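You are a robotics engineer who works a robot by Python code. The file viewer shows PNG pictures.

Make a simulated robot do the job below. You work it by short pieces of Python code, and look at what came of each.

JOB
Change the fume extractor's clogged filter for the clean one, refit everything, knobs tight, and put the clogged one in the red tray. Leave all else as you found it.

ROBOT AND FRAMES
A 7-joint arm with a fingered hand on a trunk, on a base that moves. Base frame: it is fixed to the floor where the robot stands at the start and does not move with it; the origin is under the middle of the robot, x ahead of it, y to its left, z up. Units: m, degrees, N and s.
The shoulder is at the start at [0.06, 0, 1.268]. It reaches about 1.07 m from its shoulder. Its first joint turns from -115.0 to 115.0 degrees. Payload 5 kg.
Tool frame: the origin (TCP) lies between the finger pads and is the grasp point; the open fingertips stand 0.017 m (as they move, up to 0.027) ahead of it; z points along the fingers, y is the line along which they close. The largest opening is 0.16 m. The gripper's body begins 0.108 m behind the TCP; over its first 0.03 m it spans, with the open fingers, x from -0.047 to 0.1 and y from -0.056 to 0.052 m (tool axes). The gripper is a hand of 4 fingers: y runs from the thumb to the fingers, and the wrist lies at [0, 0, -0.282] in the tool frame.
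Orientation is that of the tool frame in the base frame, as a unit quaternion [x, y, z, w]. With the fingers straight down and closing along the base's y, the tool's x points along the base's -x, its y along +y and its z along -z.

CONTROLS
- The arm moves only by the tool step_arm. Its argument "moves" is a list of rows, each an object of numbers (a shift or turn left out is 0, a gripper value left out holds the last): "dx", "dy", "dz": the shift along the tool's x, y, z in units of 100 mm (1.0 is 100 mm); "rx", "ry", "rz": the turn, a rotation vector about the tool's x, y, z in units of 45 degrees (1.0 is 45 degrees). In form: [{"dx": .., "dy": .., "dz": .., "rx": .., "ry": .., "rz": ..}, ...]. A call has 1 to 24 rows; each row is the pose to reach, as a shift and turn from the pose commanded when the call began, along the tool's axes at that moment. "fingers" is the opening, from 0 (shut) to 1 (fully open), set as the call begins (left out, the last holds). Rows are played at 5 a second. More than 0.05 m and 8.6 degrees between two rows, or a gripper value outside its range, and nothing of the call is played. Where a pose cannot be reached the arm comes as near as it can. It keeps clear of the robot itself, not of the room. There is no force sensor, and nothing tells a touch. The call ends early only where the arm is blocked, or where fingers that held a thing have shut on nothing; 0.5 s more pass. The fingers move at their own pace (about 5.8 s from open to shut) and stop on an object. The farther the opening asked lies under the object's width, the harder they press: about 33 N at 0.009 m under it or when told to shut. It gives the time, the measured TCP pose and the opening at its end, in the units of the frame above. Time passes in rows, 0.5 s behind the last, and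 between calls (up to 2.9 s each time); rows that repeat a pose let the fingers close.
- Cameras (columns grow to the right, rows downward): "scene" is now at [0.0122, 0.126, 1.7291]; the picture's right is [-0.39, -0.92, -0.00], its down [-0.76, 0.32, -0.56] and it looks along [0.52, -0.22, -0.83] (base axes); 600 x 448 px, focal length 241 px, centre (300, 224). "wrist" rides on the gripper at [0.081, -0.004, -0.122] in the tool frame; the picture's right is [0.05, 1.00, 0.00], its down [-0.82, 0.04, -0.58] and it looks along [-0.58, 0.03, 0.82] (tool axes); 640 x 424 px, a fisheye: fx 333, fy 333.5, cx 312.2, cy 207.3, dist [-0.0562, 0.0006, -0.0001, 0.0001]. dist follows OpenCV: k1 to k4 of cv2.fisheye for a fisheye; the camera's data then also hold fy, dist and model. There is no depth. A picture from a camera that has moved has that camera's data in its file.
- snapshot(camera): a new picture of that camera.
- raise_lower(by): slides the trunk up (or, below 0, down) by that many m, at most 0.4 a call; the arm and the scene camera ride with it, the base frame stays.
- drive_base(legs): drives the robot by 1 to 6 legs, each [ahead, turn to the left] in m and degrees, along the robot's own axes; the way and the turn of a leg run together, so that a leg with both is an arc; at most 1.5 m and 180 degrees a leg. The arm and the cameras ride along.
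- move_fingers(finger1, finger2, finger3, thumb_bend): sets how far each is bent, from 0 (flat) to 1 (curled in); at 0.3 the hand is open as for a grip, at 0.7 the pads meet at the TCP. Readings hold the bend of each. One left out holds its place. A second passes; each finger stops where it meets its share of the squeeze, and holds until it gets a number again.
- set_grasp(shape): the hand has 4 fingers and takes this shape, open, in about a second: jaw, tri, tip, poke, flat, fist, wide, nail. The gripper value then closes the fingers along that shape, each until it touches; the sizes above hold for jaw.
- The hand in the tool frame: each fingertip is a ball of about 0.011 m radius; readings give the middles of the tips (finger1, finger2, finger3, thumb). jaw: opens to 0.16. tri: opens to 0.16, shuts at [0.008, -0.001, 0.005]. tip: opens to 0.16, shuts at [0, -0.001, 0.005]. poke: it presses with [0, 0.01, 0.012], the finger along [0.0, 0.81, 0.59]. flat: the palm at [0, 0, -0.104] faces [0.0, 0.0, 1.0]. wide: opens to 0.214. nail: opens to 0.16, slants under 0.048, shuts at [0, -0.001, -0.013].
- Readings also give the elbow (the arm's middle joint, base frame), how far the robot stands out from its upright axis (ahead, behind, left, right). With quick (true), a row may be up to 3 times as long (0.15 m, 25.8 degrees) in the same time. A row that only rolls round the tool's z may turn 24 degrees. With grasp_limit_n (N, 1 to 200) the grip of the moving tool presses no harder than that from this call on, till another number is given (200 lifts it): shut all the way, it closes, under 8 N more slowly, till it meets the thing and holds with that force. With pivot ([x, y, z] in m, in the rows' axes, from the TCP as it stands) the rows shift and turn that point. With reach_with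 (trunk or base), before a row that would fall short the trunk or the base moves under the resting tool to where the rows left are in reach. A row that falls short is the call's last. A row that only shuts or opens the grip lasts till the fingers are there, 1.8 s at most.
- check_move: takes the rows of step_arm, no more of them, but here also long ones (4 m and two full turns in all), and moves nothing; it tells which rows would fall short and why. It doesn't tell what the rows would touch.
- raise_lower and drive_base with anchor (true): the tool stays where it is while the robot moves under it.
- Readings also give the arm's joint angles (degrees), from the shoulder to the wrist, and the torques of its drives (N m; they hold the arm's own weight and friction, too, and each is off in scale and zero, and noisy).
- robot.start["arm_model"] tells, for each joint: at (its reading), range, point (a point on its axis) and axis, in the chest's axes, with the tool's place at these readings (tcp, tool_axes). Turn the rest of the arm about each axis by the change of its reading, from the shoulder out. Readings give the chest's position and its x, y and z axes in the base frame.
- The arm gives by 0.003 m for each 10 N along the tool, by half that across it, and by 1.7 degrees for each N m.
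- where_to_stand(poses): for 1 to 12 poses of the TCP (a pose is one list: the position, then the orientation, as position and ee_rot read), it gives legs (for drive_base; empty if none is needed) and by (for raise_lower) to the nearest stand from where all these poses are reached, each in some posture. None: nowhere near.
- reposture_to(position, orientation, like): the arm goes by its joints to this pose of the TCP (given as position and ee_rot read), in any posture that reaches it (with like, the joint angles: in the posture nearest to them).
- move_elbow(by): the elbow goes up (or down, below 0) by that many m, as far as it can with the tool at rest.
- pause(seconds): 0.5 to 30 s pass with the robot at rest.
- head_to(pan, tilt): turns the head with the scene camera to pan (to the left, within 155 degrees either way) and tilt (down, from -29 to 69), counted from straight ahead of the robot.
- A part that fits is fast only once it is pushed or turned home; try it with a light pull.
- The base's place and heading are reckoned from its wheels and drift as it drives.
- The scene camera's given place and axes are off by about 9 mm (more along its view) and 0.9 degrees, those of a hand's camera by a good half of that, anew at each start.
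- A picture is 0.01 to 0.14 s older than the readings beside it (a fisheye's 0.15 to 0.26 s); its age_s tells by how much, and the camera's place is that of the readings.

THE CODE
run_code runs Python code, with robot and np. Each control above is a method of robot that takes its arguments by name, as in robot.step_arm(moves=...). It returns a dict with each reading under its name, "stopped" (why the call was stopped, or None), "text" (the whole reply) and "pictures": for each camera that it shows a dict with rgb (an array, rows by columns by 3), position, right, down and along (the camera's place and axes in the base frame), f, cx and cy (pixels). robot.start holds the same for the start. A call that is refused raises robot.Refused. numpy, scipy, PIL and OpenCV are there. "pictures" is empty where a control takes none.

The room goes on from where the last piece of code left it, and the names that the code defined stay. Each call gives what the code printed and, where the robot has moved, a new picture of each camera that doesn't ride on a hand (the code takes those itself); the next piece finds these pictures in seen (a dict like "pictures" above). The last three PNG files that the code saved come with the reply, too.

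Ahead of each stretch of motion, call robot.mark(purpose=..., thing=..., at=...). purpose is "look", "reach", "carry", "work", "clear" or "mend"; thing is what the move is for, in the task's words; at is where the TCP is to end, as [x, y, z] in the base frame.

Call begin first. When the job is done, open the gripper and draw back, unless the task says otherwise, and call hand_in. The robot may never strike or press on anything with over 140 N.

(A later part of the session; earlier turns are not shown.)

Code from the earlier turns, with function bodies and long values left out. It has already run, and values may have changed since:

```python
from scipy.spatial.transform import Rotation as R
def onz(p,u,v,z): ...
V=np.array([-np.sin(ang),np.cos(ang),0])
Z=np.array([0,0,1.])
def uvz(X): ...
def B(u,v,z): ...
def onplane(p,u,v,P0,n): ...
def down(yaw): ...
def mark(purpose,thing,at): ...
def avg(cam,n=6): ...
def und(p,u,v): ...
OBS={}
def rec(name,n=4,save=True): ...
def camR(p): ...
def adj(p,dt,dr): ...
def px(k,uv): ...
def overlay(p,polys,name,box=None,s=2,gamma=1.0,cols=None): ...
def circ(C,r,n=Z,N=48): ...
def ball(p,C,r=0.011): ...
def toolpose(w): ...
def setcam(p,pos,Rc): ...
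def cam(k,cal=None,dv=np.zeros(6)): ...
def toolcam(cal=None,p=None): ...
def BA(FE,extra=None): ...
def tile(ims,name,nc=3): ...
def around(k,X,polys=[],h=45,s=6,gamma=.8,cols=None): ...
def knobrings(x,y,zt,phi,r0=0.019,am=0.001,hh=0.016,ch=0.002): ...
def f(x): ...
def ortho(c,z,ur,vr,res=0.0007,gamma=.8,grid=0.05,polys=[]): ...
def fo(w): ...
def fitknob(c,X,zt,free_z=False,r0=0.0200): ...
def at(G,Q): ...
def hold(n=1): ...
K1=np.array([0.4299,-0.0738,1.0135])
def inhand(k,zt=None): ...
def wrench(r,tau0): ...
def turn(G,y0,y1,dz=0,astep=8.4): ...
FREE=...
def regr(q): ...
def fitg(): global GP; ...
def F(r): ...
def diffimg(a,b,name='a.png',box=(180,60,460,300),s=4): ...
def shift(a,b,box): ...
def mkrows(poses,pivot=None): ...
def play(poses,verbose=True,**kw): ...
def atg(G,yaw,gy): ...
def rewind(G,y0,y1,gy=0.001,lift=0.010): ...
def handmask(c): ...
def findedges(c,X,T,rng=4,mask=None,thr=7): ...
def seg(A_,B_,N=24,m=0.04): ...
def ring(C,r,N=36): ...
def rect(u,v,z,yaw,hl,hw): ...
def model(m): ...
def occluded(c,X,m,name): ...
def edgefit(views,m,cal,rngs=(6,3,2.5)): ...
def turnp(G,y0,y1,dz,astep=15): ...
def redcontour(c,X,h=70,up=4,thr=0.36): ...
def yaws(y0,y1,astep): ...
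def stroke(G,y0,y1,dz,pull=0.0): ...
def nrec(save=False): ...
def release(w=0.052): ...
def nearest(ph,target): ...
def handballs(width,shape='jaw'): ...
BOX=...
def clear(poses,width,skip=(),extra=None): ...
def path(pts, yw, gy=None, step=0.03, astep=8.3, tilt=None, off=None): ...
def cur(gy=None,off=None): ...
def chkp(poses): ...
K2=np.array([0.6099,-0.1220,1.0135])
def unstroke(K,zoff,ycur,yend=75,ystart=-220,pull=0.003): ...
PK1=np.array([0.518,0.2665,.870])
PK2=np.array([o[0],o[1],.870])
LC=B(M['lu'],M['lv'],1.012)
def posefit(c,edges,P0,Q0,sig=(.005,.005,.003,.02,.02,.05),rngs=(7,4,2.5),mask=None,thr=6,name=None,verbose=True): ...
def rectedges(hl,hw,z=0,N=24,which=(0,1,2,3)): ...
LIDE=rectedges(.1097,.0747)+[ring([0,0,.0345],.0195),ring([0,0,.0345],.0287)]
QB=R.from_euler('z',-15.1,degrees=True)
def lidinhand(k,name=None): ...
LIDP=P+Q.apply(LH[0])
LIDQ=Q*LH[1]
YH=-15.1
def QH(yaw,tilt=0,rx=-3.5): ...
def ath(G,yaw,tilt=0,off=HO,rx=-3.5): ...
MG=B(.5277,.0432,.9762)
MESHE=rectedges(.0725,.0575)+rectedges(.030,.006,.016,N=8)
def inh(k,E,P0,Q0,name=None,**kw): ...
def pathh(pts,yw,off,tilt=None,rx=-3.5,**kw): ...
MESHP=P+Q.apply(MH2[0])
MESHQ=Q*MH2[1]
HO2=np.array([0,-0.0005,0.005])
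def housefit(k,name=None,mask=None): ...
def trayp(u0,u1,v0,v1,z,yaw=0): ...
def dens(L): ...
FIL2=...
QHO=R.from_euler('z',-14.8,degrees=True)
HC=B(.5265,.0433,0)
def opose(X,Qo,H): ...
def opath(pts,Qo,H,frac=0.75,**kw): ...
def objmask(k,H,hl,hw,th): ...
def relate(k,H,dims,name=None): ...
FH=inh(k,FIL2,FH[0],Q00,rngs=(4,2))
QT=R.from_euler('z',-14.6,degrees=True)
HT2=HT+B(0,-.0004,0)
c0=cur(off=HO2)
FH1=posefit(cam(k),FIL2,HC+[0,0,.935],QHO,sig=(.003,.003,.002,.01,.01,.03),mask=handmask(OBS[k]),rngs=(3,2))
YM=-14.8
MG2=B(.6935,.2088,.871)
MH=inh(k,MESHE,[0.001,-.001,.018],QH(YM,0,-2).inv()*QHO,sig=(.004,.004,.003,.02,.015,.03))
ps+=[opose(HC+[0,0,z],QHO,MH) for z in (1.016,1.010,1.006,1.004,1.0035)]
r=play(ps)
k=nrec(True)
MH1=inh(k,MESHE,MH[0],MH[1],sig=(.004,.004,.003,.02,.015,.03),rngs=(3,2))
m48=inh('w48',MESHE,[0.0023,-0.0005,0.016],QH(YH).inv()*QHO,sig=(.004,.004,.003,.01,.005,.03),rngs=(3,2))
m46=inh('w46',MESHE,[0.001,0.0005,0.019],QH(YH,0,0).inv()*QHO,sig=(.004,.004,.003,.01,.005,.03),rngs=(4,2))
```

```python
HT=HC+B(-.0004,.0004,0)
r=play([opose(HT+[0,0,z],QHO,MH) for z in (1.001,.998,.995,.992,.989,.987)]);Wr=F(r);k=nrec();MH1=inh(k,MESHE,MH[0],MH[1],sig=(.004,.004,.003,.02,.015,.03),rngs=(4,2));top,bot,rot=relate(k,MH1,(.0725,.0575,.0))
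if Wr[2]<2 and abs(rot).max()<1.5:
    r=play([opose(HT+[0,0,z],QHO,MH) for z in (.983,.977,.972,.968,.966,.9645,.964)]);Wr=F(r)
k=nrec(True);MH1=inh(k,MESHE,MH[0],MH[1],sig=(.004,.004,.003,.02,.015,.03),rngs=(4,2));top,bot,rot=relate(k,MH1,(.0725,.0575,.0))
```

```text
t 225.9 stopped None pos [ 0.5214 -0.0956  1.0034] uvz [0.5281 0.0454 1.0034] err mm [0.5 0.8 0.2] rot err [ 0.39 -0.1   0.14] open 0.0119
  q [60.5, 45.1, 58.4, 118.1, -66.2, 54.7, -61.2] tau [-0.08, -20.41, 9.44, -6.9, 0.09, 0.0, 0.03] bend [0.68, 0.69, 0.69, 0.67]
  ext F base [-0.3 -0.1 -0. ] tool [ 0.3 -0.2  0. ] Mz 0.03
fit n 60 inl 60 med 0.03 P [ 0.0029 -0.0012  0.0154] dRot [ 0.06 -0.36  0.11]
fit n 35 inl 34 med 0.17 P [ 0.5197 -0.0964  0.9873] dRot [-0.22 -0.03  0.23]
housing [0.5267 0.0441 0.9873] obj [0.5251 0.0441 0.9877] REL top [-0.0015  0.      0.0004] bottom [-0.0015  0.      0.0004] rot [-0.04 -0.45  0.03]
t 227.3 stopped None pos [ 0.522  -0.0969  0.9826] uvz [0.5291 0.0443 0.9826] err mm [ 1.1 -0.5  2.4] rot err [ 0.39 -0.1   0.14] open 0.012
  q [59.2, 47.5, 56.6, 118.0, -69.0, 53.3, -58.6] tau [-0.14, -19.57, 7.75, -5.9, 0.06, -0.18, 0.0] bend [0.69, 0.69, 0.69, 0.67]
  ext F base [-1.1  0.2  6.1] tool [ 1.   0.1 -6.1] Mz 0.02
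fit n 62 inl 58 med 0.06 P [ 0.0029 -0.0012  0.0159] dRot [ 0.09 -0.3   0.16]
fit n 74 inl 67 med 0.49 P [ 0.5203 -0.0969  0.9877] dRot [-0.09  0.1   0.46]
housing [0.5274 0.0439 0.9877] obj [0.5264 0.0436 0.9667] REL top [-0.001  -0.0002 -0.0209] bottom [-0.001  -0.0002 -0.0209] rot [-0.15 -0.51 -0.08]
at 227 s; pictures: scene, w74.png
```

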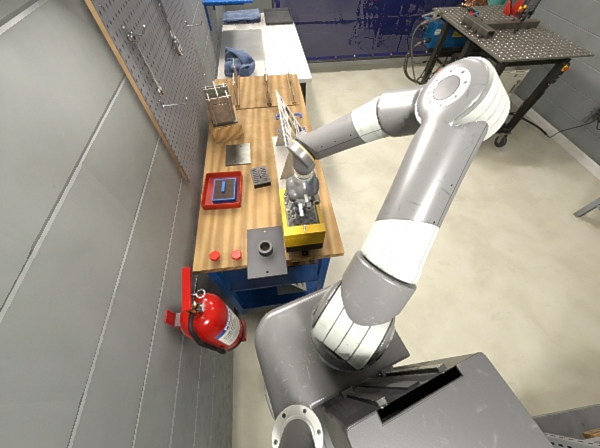

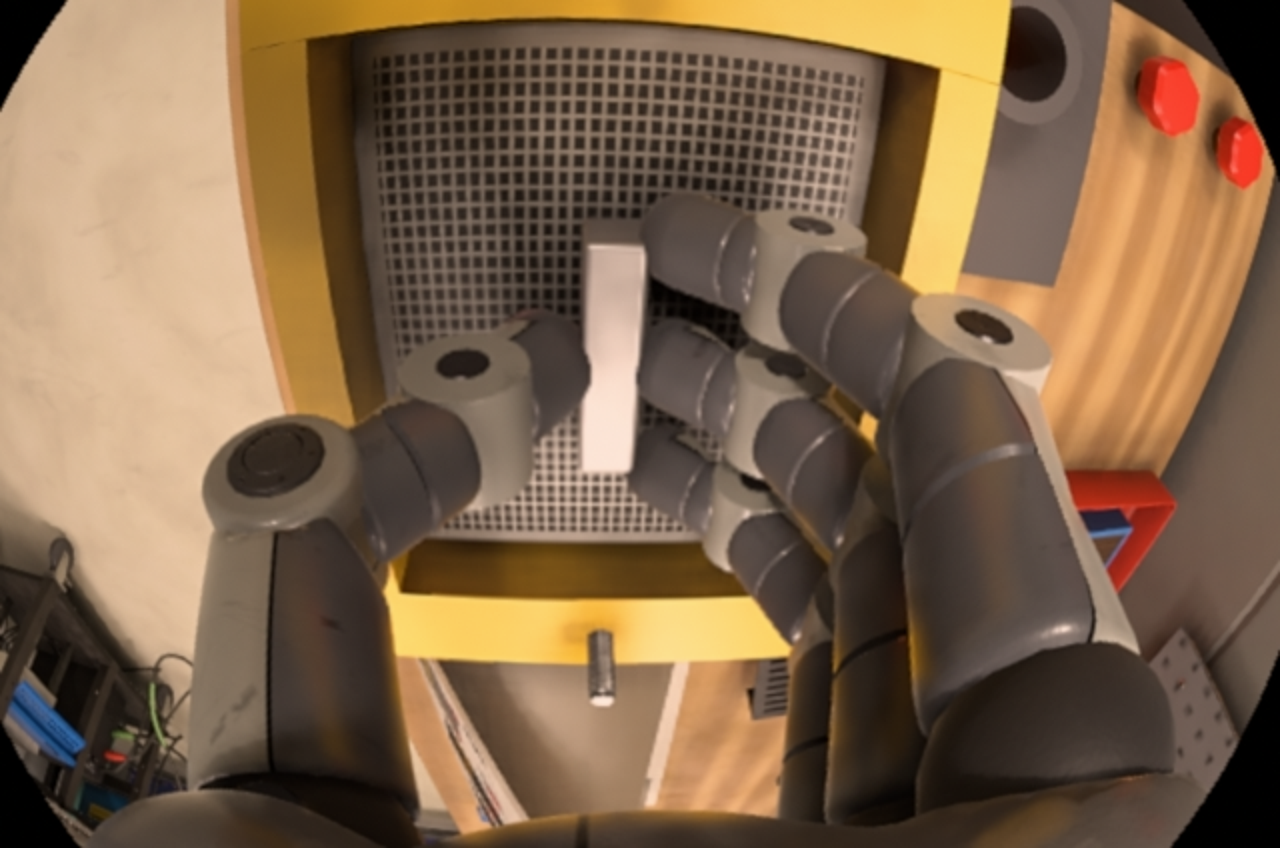

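```python
mark('clear','mesh',HC+[0,0,1.04])
r=play([opose(HT+[0,0,z],QHO,MH) for z in (.966,.9675,.9685,.969,.969)],fingers=fo(.028));F(r)
assert r['opening']>.02
k=nrec();MH1=inh(k,MESHE,MH[0]+[0,0,.003],MH[1],sig=(.004,.004,.003,.02,.015,.03),rngs=(4,2));top,bot,rot=relate(k,MH1,(.0725,.0575,.0));assert top[2]<-.019
c0=cur(off=HO2)
r=play([ath(c0+[0,0,dz],YH,0,HO2,rx) for dz,rx in ((.005,-1.2),(.017,-.8),(.034,-.4),(.05,0))],verbose=False)
del BOX['clean']
YL=-105.2;LG=LIDP+[0,0,.0195]-.0005*V
ps=path([cur(.001),B(.49,.12,1.06),B(.445,.192,1.0),LG+[0,0,.05]],[YH,-58,-97,YL],gy=.001,step=.028)[:-2]+[atg(LG+[0,0,dz],YL,.001) for dz in (.05,.036,.022,.010,.003,0)]
print(len(ps),clear(ps,.078))
if chkp(ps):
    mark('reach',"extractor's lid",LG+[0,0,.0045]);r=play(ps[:-5],fingers=fo(.078));k=nrec(True)
    assert r['opening']>.074
    LH=posefit(cam(k),LIDE,LIDP,LIDQ,sig=(.003,.003,.003,.005,.005,.03),mask=handmask(OBS[k]));print(uvz(LH[0]))
```

```text
t 228.7 stopped None pos [ 0.5204 -0.0968  0.9841] uvz [0.5275 0.044  0.9841] err mm [-0.5 -0.4 -1.1] rot err [ 0.39 -0.1   0.14] open 0.0275
  q [59.5, 47.2, 56.9, 118.2, -68.7, 53.3, -58.8] tau [0.1, -20.84, 9.2, -6.94, 0.17, 0.14, -0.05] bend [0.63, 0.63, 0.63, 0.63]
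  ext F base [ 0.1  0.4 -0.7] tool [0.  0.4 0.7] Mz -0.03
fit n 71 inl 69 med 0.08 P [ 0.002  -0.0017  0.0178] dRot [ 0.17 -0.19  0.17]
fit n 77 inl 72 med 0.29 P [ 0.5192 -0.0974  0.9873] dRot [0.03 0.16 0.3 ]
housing [0.5265 0.043  0.9873] obj [0.5255 0.0428 0.9665] REL top [-0.0009 -0.0003 -0.0208] bottom [-0.0009 -0.0003 -0.0208] rot [-0.15 -0.41  0.03]
20 {'housing': 0.029, 'port': 0.011, 'knob2': 0.068}
every row is in reach
t 233.3 stopped None pos [0.4721 0.0738 0.9301] uvz [0.4359 0.1958 0.9301] err mm [-0.2 -1.4 -0.2] rot err [-0.09 -0.07 -0.09] open 0.0777
  q [22.3, 40.6, 36.6, 126.3, -61.1, 34.2, 62.0] tau [-0.46, -20.51, 5.8, -6.32, 0.03, 0.08, -0.04] bend [0.51, 0.51, 0.51, 0.51]
fit n 124 inl 118 med 0.04 P [0.4735 0.0747 0.8575] dRot [ 0.31 -0.24  0.45]
[0.437  0.197  0.8575]
at 233 s; pictures: scene, w76.png
```

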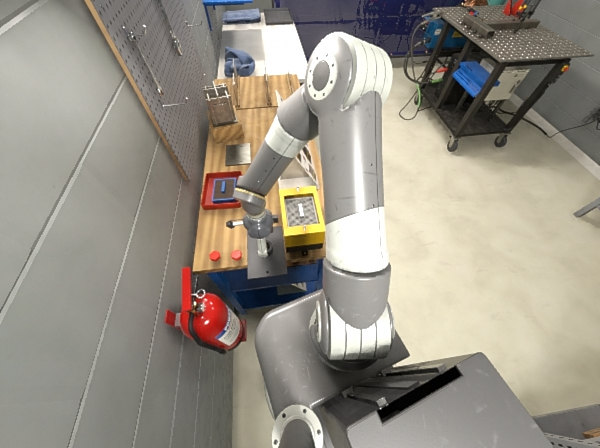

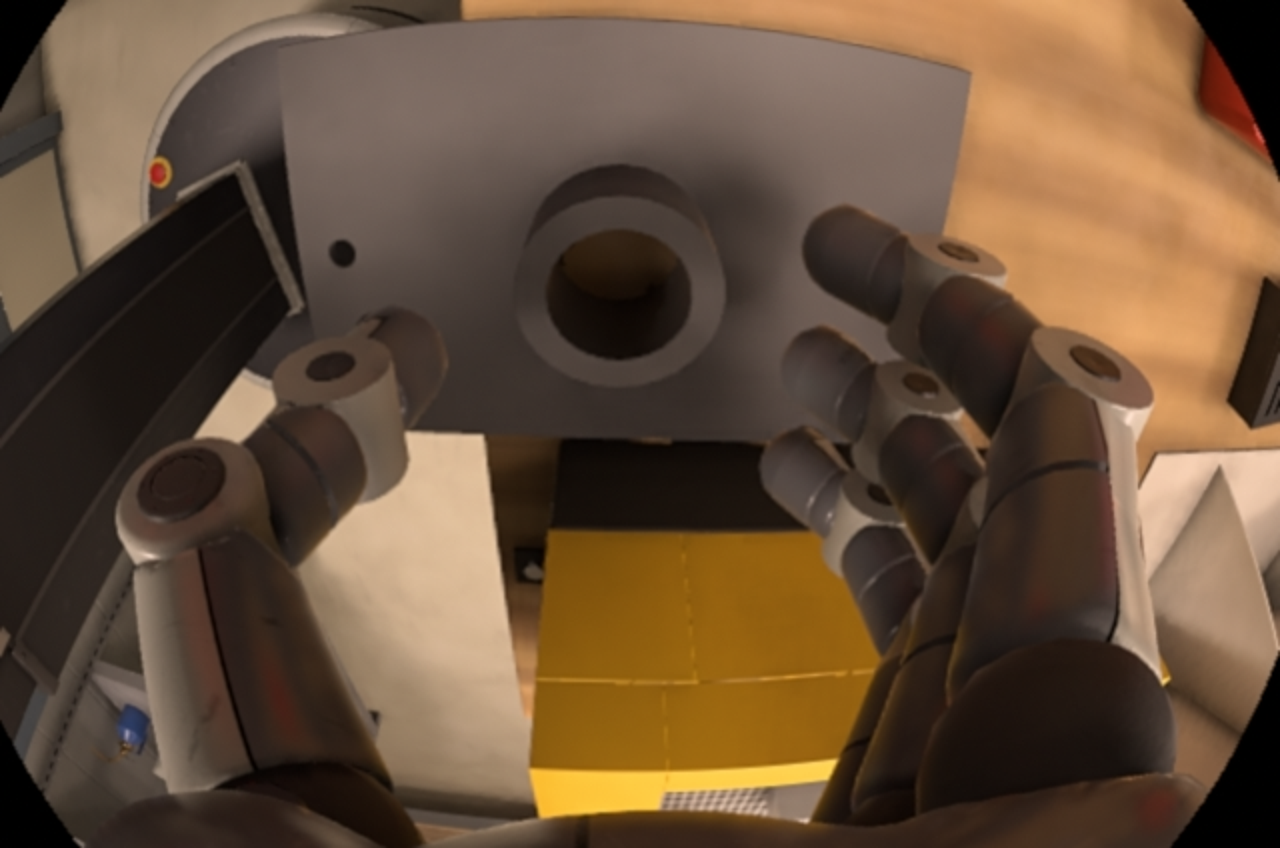

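```python
r=play(ps[-5:]);r=play(hold(1),fingers=fo(0.045));F(r);print(r['fingertips']);assert .04<r['opening']<.055
mark('carry',"extractor's lid",LC+[0,0,.005])
r=play([atg(LG+B(0,dv,dz),YL,.001) for dv,dz in ((0,.003),(.001,.009),(.003,.02),(.005,.034),(.008,.048),(.009,.055))]);F(r);k=nrec(True);LH=lidinhand(k)
for kk in ('w38','w39','w40'):
    H_=posefit(toolcam(p=OBS[kk]),LIDE,np.array([0.001,.002,OBS[kk]['P'][2]-.993]),down(-105.1).inv()*QB,mask=handmask(OBS[kk]));P,Q=cam(kk)['tp'];print(kk,uvz(P+Q.apply(H_[0])),(Q*H_[1]).as_euler('zyx',degrees=True),'cmd',uvz(OBS[kk]['Pc']+OBS[kk]['Qc'].apply(H_[0])),(OBS[kk]['Qc']*H_[1]).as_euler('zyx',degrees=True))
print(uvz(K1),uvz(K2))
```

```text
t 234.8 stopped None pos [0.4726 0.0749 0.8789] uvz [0.4361 0.197  0.8789] err mm [ 0.3 -0.3 -1.4] rot err [ 0.05 -0.25 -0.09] open 0.0777
  q [16.3, 46.2, 29.2, 124.5, -66.2, 28.3, 69.4] tau [0.75, -23.07, 5.16, -4.53, 0.1, 0.08, 0.0] bend [0.51, 0.51, 0.51, 0.51]
t 236.1 stopped None pos [0.4728 0.073  0.8796] uvz [0.4368 0.1952 0.8796] err mm [ 0.5 -2.2 -0.7] rot err [-0.43 -0.19 -0.09] open 0.0464
  q [15.9, 46.0, 28.8, 124.7, -66.6, 27.8, 70.3] tau [0.02, -22.57, 5.29, -4.61, 0.12, 0.12, -0.1] bend [0.62, 0.54, 0.62, 0.59]
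  ext F base [ 0.2  0.2 -0.5] tool [0.2 0.2 0.5] Mz -0.06
[[0.0297, 0.0268, 0.0047], [-0.0002, 0.0427, 0.0069], [-0.0298, 0.0276, 0.0042], [-0.0002, -0.0339, 0.0034]]
t 237.8 stopped None pos [0.4752 0.0836 0.9344] uvz [0.4363 0.206  0.9344] err mm [ 0.5 -0.3 -0.9] rot err [ 0.07 -0.09  0.01] open 0.0467
  q [21.8, 40.3, 37.3, 125.7, -60.2, 35.3, 61.5] tau [0.35, -21.9, 6.64, -6.56, 0.15, 0.19, -0.07] bend [0.6, 0.55, 0.6, 0.58]
  ext F base [ 0.3  0.1 -4.3] tool [0.2 0.2 4.3] Mz -0.03
fit n 97 inl 83 med 0.22 P [0.0008 0.0031 0.0239] dRot [0.45 0.97 0.4 ]
fit n 120 inl 111 med 0.22 P [-0.0006  0.0014  0.0731] dRot [ 0.09 -0.   -0.03]
w38 [0.528  0.0423 0.9922] [-15.1011   0.0016   0.1467] cmd [0.5281 0.0423 0.9934] [-15.1315  -0.0278   0.0885]
fit n 119 inl 111 med 0.25 P [0.0008 0.0016 0.0242] dRot [0.15 0.01 0.12]
w39 [0.5277 0.0435 0.991 ] [-14.8488   0.0095   0.1544] cmd [0.5274 0.0437 0.9923] [-14.9828  -0.029    0.151 ]
fit n 92 inl 80 med 0.26 P [0.0016 0.0043 0.0224] dRot [0.14 0.25 0.24]
w40 [0.5294 0.0443 0.993 ] [-14.757    0.0808   0.2025] cmd [0.53   0.0445 0.9941] [-14.8599   0.2035   0.2042]
[0.4341 0.0423 1.0135] [0.6205 0.0433 1.0135]
at 238 s; pictures: scene, w77.png
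```

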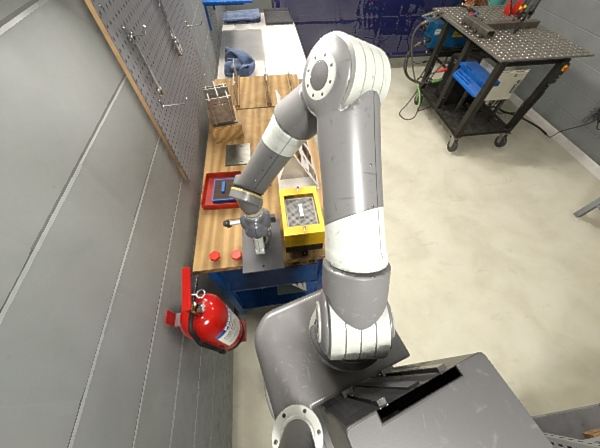

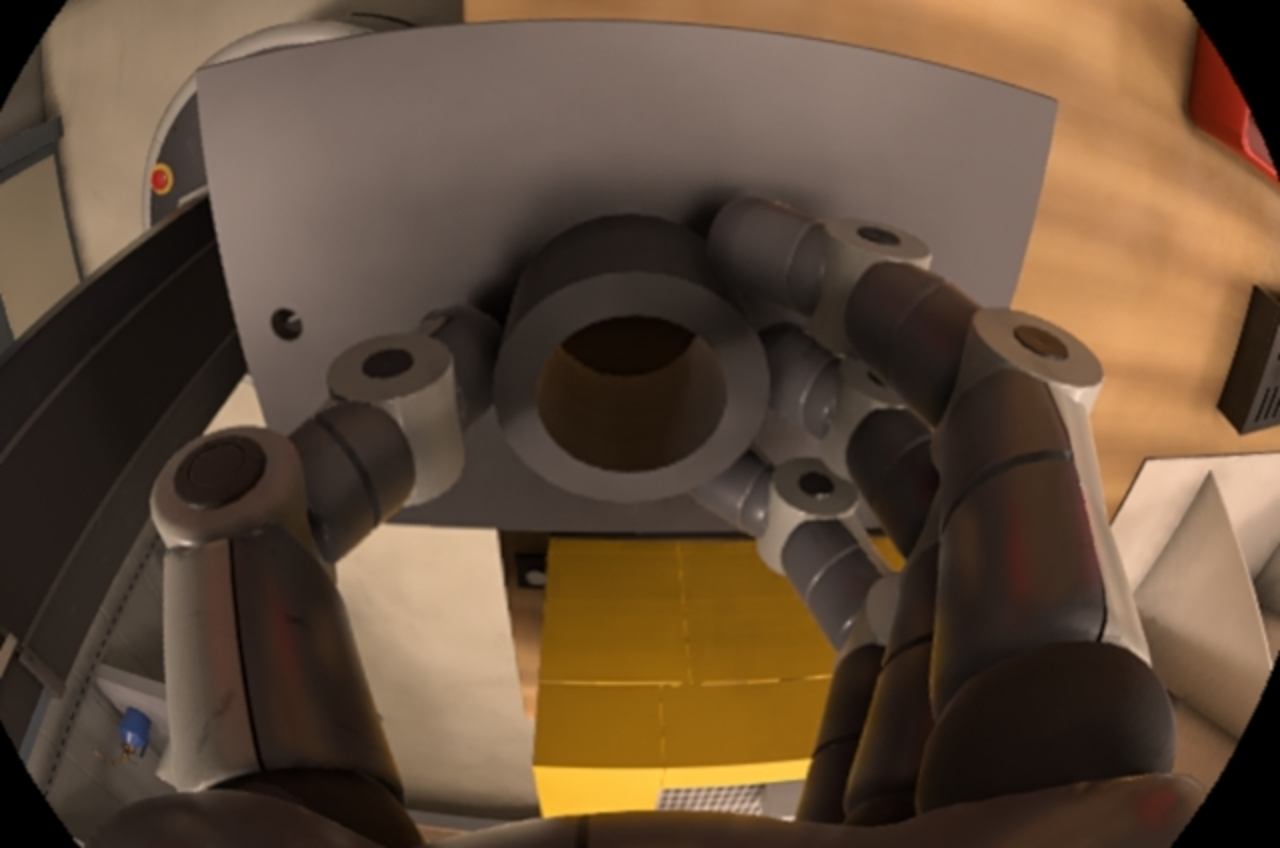

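```python
LT=B(.5275,.0434,0);QL=R.from_euler('z',-14.9,degrees=True)
ps=opath([cur(off=LH[0]),B(.44,.213,.97),B(.455,.205,1.03),B(.50,.12,1.046),LT+[0,0,1.038]],QL,LH,step=.024)[:-1]
ps+=[opose(LT+[0,0,z],QL,LH) for z in (1.034,1.028,1.023,1.0205,1.020)]
print(len(ps),np.array([uvz(P+Q.apply(LH[0])) for P,Q in ps]).round(3).tolist())
if chkp(ps):
    r=play(ps);F(r);k=nrec(True);print(k);LH1=lidinhand(k);P,Q=cam(k)['tp'];print(uvz(P+Q.apply(LH1[0])),(Q*LH1[1]).as_euler('zyx',degrees=True))
    st=[circ([*K1[:2],z],.004) for z in (1.010,)]
    tile([around(k,[*K1[:2],1.015],st,h=30,s=10),around('w38',[*K1[:2],1.005],st,h=30,s=10),around('w39',[*K1[:2],1.0],st,h=30,s=10),around('s'+k[1:],[*K1[:2],1.01],h=30,s=10)],'a.png',2)
```

```text
20 [[0.438, 0.209, 0.919], [0.438, 0.211, 0.936], [0.439, 0.213, 0.958], [0.441, 0.213, 0.98], [0.445, 0.211, 1.002], [0.451, 0.208, 1.024], [0.463, 0.194, 1.036], [0.474, 0.175, 1.041], [0.484, 0.156, 1.044], [0.493, 0.135, 1.046], [0.502, 0.115, 1.046], [0.51, 0.094, 1.045], [0.518, 0.073, 1.043], [0.524, 0.055, 1.04], [0.527, 0.046, 1.038], [0.528, 0.043, 1.034], [0.528, 0.043, 1.028], [0.528, 0.043, 1.023], [0.528, 0.043, 1.02], [0.528, 0.043, 1.02]]
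every row is in reach
t 242.3 stopped None pos [ 0.5163 -0.0979  1.0431] uvz [0.5238 0.0418 1.0431] err mm [-0.4 -0.9 -0.7] rot err [-0.24 -0.05  0.13] open 0.0465
  q [52.1, 31.4, 48.0, 118.9, -48.8, 50.6, 20.5] tau [-0.04, -19.89, 6.46, -9.99, 0.01, 0.13, -0.03] bend [0.6, 0.55, 0.6, 0.58]
  ext F base [-0.   0.3 -3.3] tool [ 0.3 -0.2  3.3] Mz -0.01
w78
fit n 92 inl 88 med 0.24 P [0.0008 0.0022 0.0242] dRot [0.43 0.39 0.57]
[0.5265 0.0428 1.0194] [-14.852   -0.799   -0.3468]
at 242 s; pictures: scene, w78.png, a.png
```

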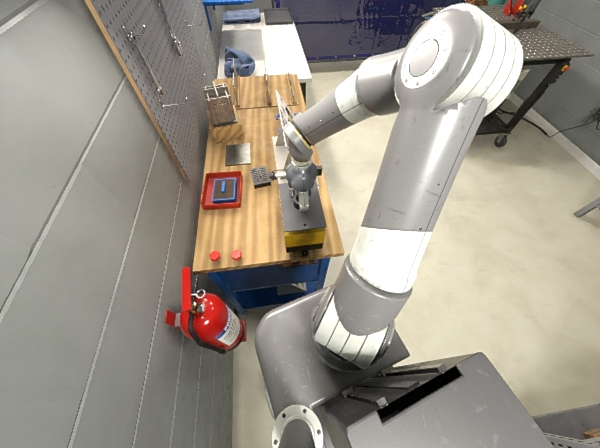

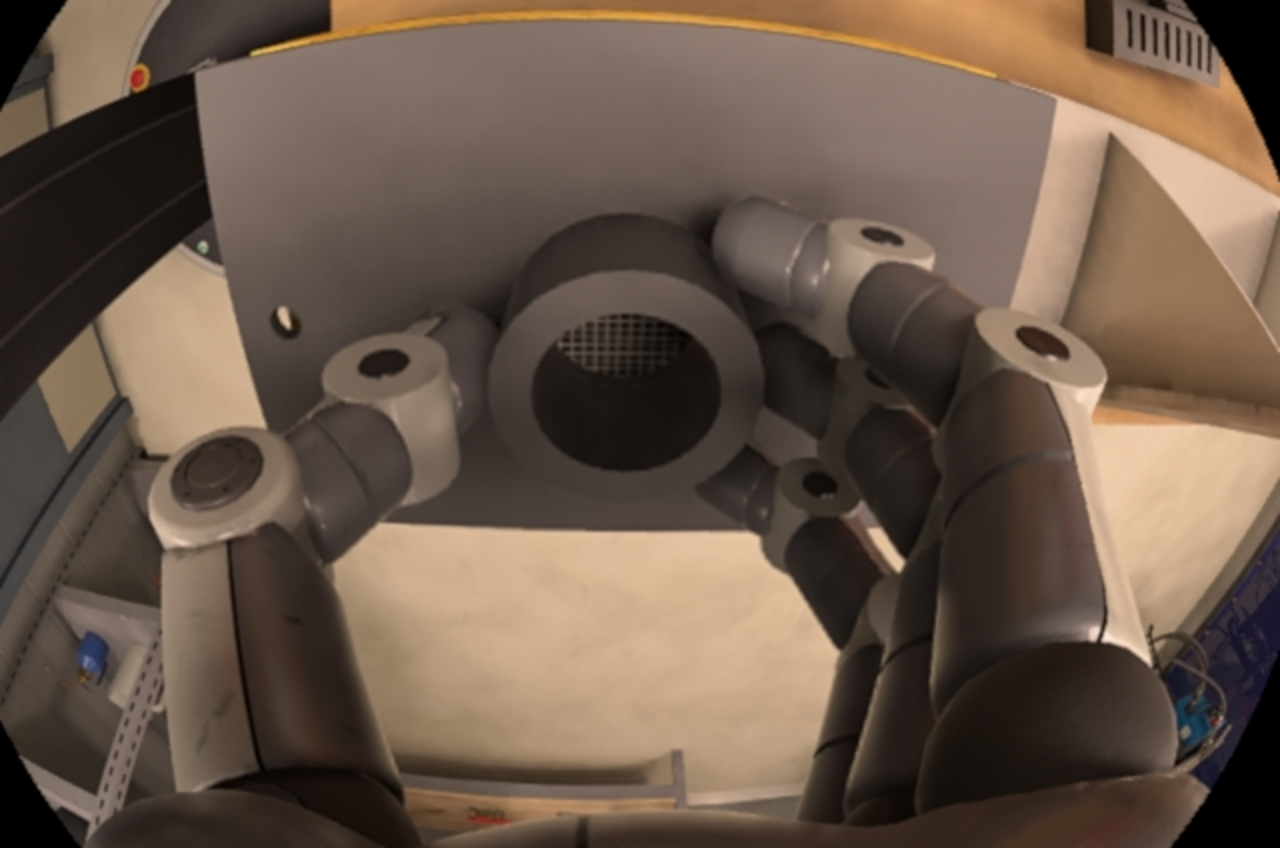

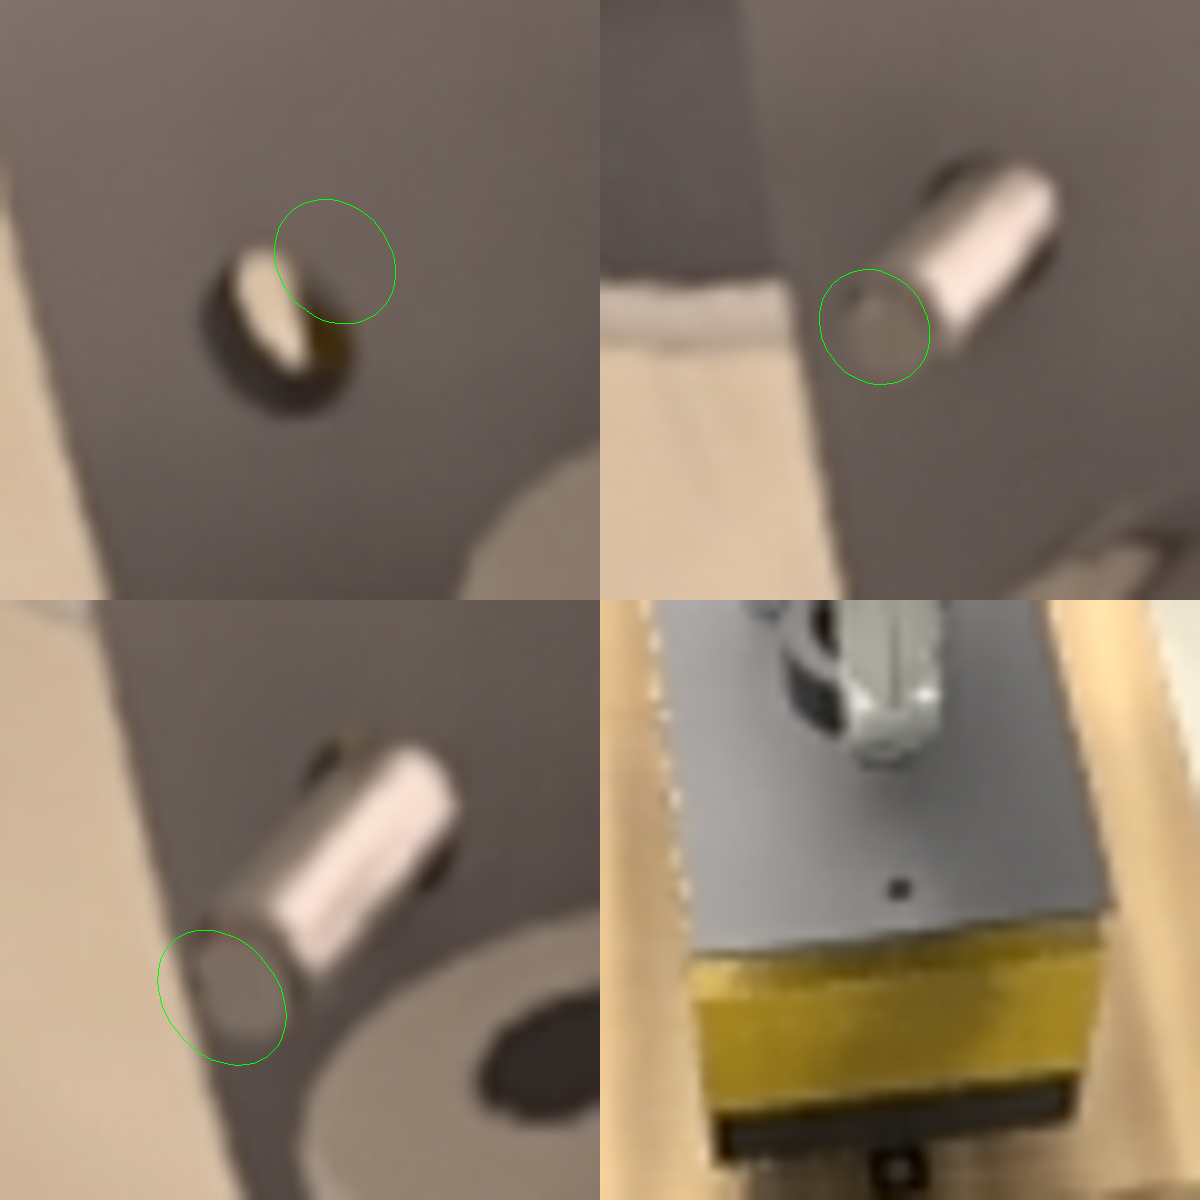

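```python
c=cam(k);P,Q=c['tp'];Po,Qo=P+Q.apply(LH1[0]),Q*LH1[1]
hp=[dens(HC+[0,0,.987]+QHO.apply(np.array([[-.1097,0,0],[-.1097,.0745,0],[.1097,.0745,0],[.1097,0,0]])))]
lp=[dens(Po+Qo.apply(np.array([[-.1097,0,0],[-.1097,.0747,0],[.1097,.0747,0],[.1097,0,0]])))]
hp=[np.vstack([np.linspace(hp[0][i],hp[0][i+1],4) for i in range(len(hp[0])-1)])];lp=[np.vstack([np.linspace(lp[0][i],lp[0][i+1],4) for i in range(len(lp[0])-1)])]
tile([overlay(c,hp+lp,None,box=b_,s=8,cols=[(0,0,255),(0,255,0)]) for b_ in ((85,5,165,55),(270,0,350,50),(460,15,540,65))]+[overlay(c,[],None,box=b_,s=8) for b_ in ((85,5,165,55),(270,0,350,50),(460,15,540,65))],'a.png')
for uv in [(251,50),(620,10),(998,73)]: print(uvz(onz(c,uv[0]/2,uv[1]/2,.987)))
print('hole',uvz(onplane(c,286/2,322.5/2,Po,Qo.apply(Z))),uvz(Po+Qo.apply([-.0933,0,0])))
for kk,uv in (('w38',(327.5,277)),('w39',(258,354))): print('stud top',[uvz(onz(cam(kk),uv[0]/2,uv[1]/2,z)) for z in (1.008,1.01)])
```

```text
[0.4171 0.1175 0.987 ]
[0.5233 0.1192 0.987 ]
[0.6369 0.1193 0.987 ]
hole [0.434  0.0421 1.018 ] [0.4332 0.042  1.018 ]
stud top [array([0.4355, 0.0408, 1.008 ]), array([0.4365, 0.0417, 1.01  ])]
stud top [array([0.4348, 0.0416, 1.008 ]), array([0.4361, 0.0428, 1.01  ])]
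at 242 s; pictures: a.png
```

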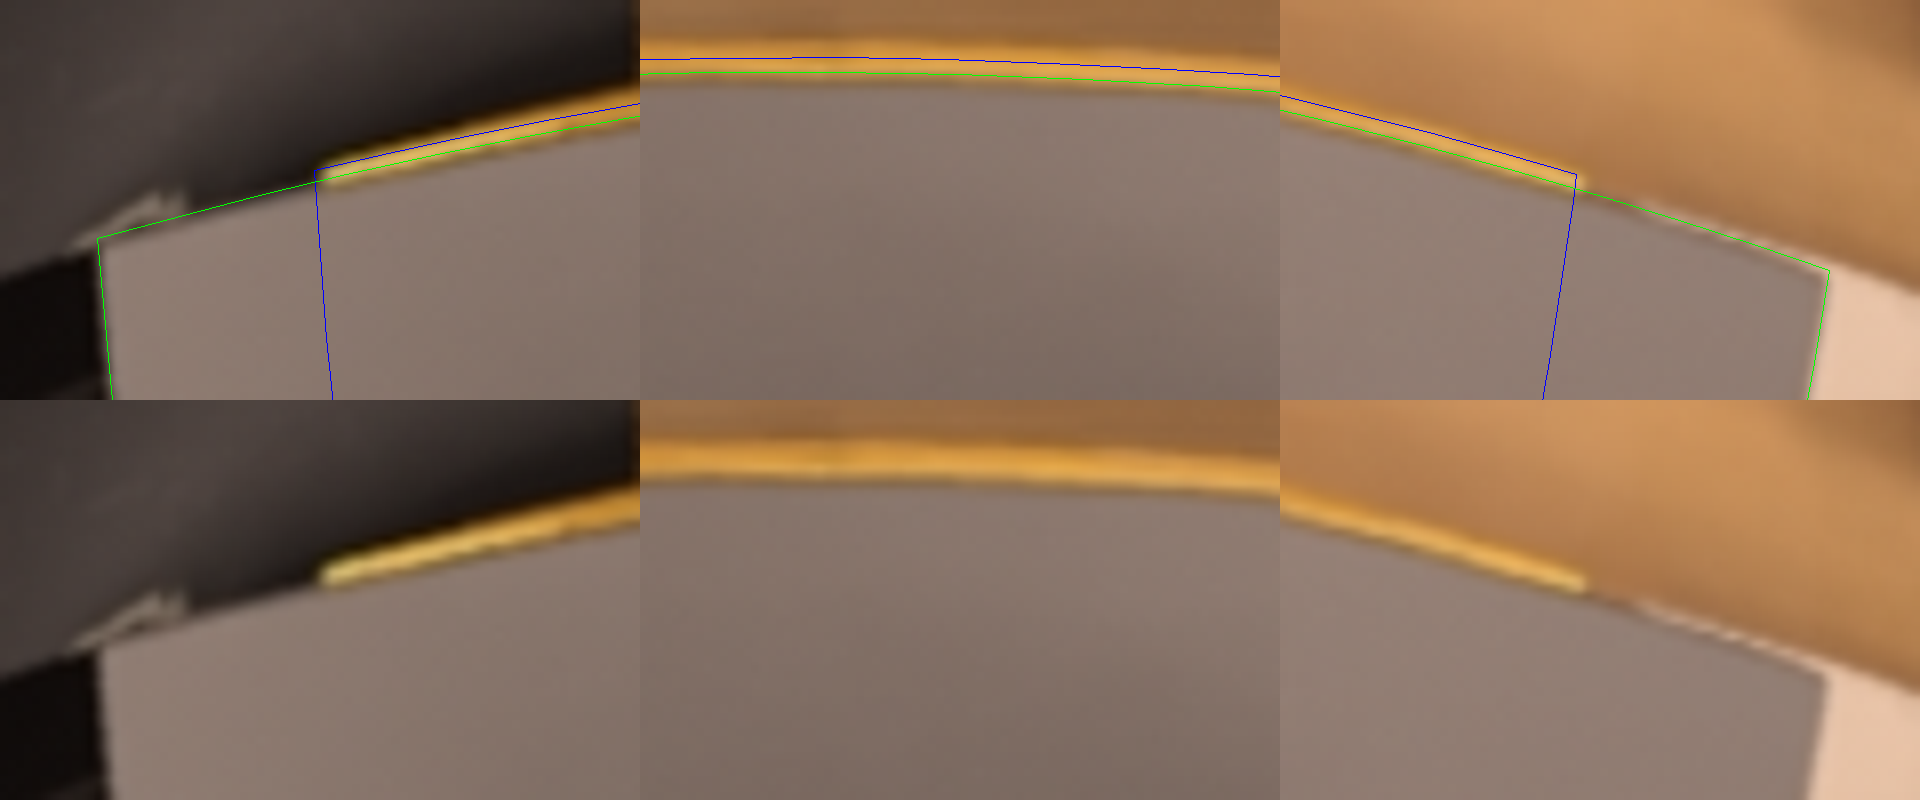

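```python
LH=LH1;LT=B(.527,.0439,0)
r=play([opose(LT+[0,0,z],QL,LH) for z in (1.019,1.0175,1.0155,1.013,1.011,1.009,1.008)]);Wr=F(r);k=nrec(True);LH1=lidinhand(k);P,Q=cam(k)['tp'];print(uvz(P+Q.apply(LH1[0])),(Q*LH1[1]).as_euler('zyx',degrees=True))
```

```text
t 243.9 stopped None pos [ 0.5174 -0.0954  1.0319] uvz [0.5242 0.0445 1.0319] err mm [-0.   1.3 -0.3] rot err [ 0.08 -0.1  -0.2 ] open 0.0465
  q [50.8, 33.1, 46.7, 118.2, -49.6, 50.7, 20.9] tau [0.0, -20.85, 6.88, -9.22, 0.04, 0.04, 0.02] bend [0.6, 0.56, 0.6, 0.58]
  ext F base [-0.2 -0.1 -2.7] tool [-0.1 -0.1  2.7] Mz 0.03
fit n 97 inl 92 med 0.24 P [0.0009 0.002  0.0244] dRot [0.5  0.04 0.47]
[0.5267 0.0448 1.008 ] [-14.8718  -0.3015  -0.0907]
at 244 s; pictures: scene, w79.png
```

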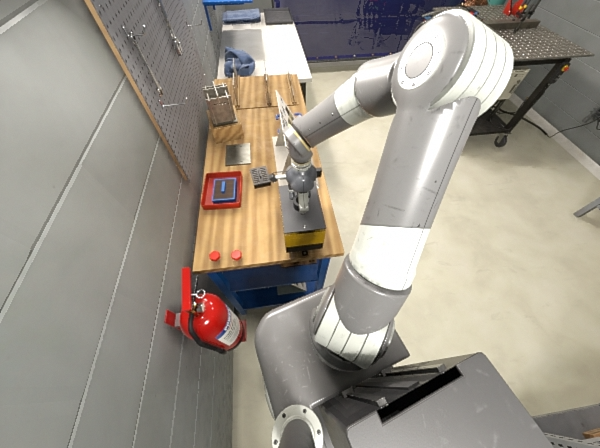

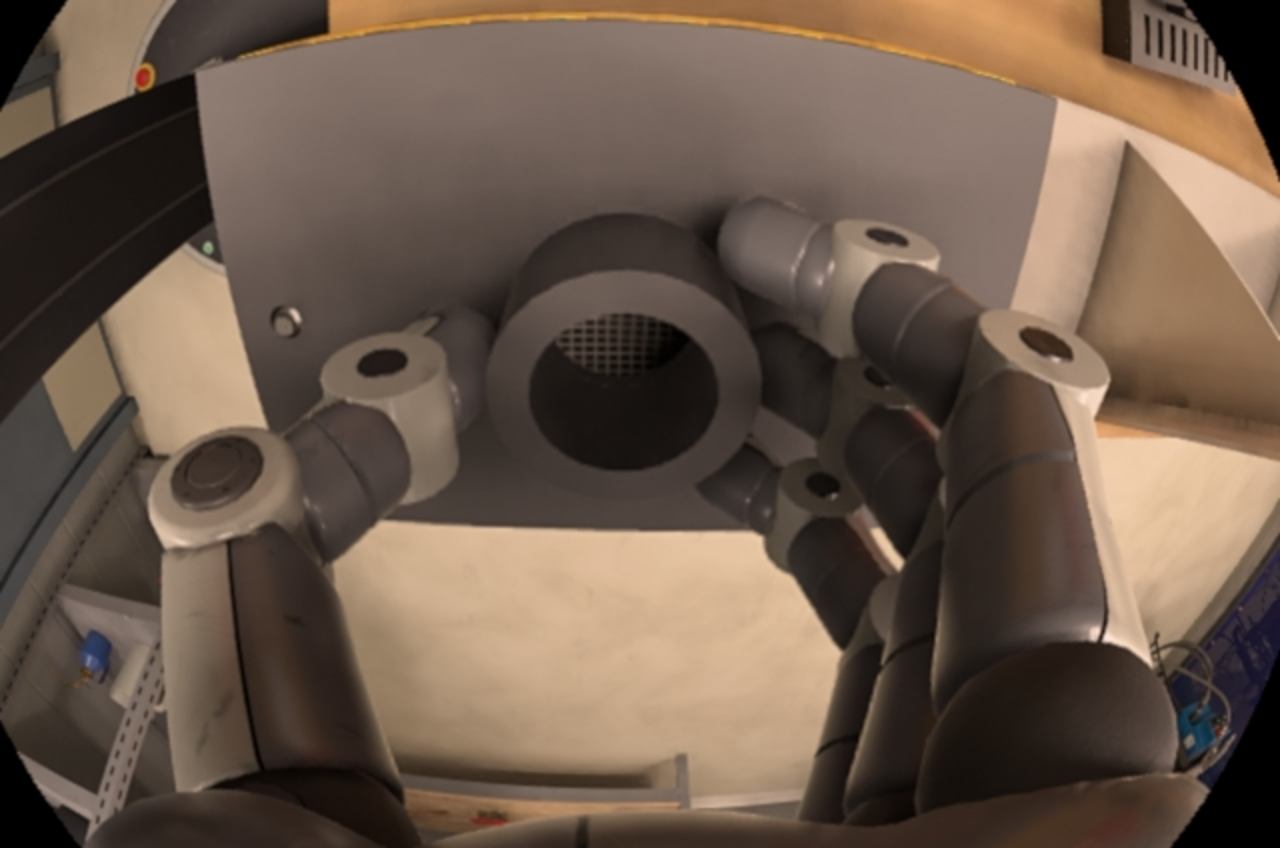

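```python
r=play([opose(LT+[0,0,z],QL,LH) for z in (1.005,1.001,.997,.994,.992,.9905,.990)]);Wr=F(r);k=nrec();LH1=lidinhand(k);P,Q=cam(k)['tp'];X=P+Q.apply(LH1[0]);print(uvz(X),(Q*LH1[1]).as_euler('zyx',degrees=True))
assert X[2]<.996
mark('clear',"extractor's lid",LC+[0,0,.06])
r=release(.072);k=nrec(True);LH1=lidinhand(k);P,Q=cam(k)['tp'];print(uvz(P+Q.apply(LH1[0])),(Q*LH1[1]).as_euler('zyx',degrees=True))
BOX['port']=(.527,.043,1.01,0,.026,.026,.018)
for y in (44,-16): print('k2',y,clear([atg(PK2,y,.002)],.052,skip=['knob2']))
for y in (114.4,54.4,-5.6,-185.6): print('k1',y,clear([atg(PK1+[0,0,dz],y,.002) for dz in (0,.03,.06)],.052,skip=['knob1','knob2']))
```

```text
t 245.4 stopped None pos [ 0.5179 -0.0976  1.017 ] uvz [0.5253 0.0425 1.017 ] err mm [ 0.5 -0.9  2.8] rot err [ 0.08 -0.1  -0.2 ] open 0.0465
  q [49.3, 34.8, 44.9, 118.3, -50.8, 48.7, 22.9] tau [-0.21, -19.41, 5.75, -8.38, -0.01, 0.0, 0.0] bend [0.6, 0.56, 0.6, 0.58]
  ext F base [-0.8  0.4  2.4] tool [ 0.2 -0.8 -2.4] Mz 0.02
fit n 97 inl 90 med 0.25 P [0.0009 0.0019 0.0239] dRot [0.68 0.39 0.57]
[0.5272 0.0436 0.9931] [-14.728    0.0175   0.117 ]
fit n 115 inl 108 med 0.24 P [0.0008 0.0017 0.0215] dRot [0.66 0.46 0.59]
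[0.5272 0.0446 0.9926] [-14.7934   0.0241   0.1841]
k2 44 {'lever': 0.052, 'knob1': 0.007}
k2 -16 {'lever': 0.057, 'knob1': 0.007}
k1 114.4 {'wall': 0.057, 'lever': 0.03}
k1 54.4 {'wall': 0.05, 'lever': 0.021}
k1 -5.6 {'wall': 0.033, 'lever': 0.014}
k1 -185.6 {'wall': 0.034, 'lever': 0.044}
at 247 s; pictures: scene, w81.png
```

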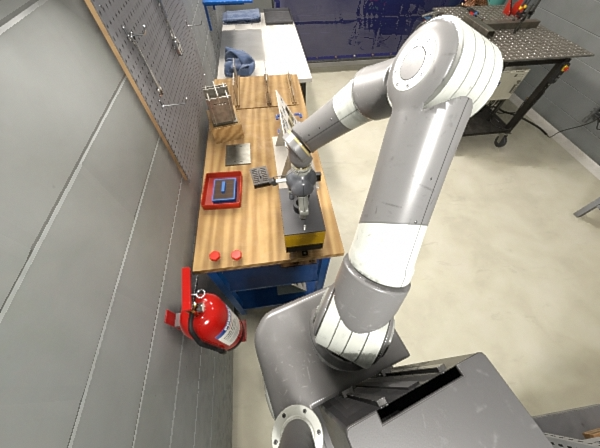

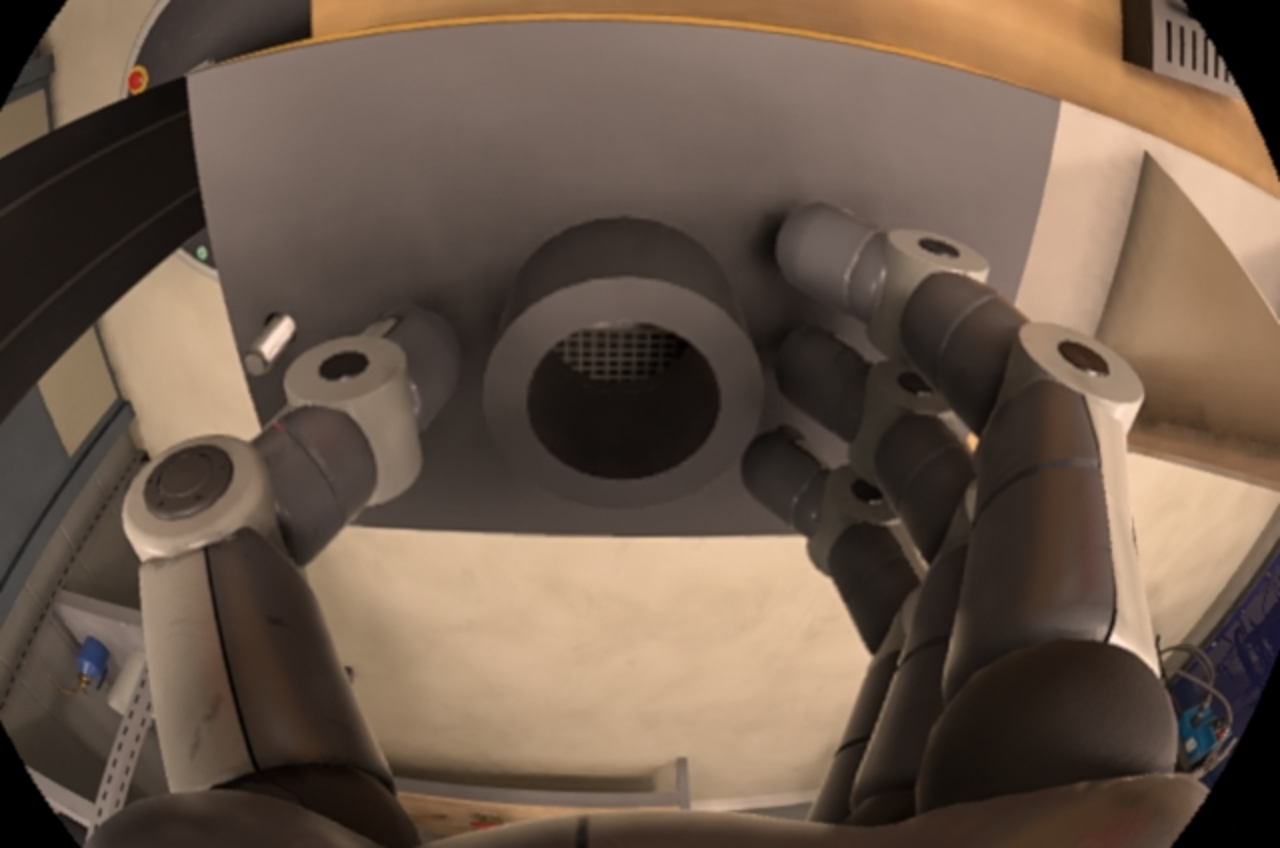

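```python
c0=cur(.001)
r=play([atg(c0+[0,0,dz],YL,.001) for dz in (.005,.016,.032,.048)],verbose=False)
ps=path([cur(.002),B(.49,.15,1.06),B(.435,.29,.98),PK2+[0,0,.042]],[YL,-72,-28,-16],gy=.002,step=.028)
print(len(ps),clear(ps,.06))
if chkp(ps):
    mark('reach','far knob',PK2+[0,0,.005]);r=play(ps,fingers=fo(.052));FREE.append((r['joint angles'],r['joint torques']));k=nrec(True);print(k,fitknob(cam(k),PK2,.8775),PK2)
    around(cam('s'+k[1:]),B(.527,.043,.98),h=36,s=12).save('a.png')
```

```text
16 {'housing': 0.052, 'port': 0.019, 'lever': 0.056, 'knob1': 0.032, 'knob2': 0.028}
every row is in reach
t 251.3 stopped None pos [0.4899 0.1883 0.9152] uvz [0.4228 0.3109 0.9152] err mm [ 0.1  1.5 -1.3] rot err [0.03 0.23 0.21] open 0.0518
  q [16.8, 53.0, 48.1, 117.0, -76.2, 48.5, -12.9] tau [0.27, -23.41, 9.35, -5.11, 0.06, 0.0, 0.05] bend [0.57, 0.57, 0.57, 0.57]
w82 [ 0.4896  0.189  43.6934  0.0198  0.3694] [0.4903 0.1887 0.87  ]
at 251 s; pictures: scene, w82.png, a.png
```

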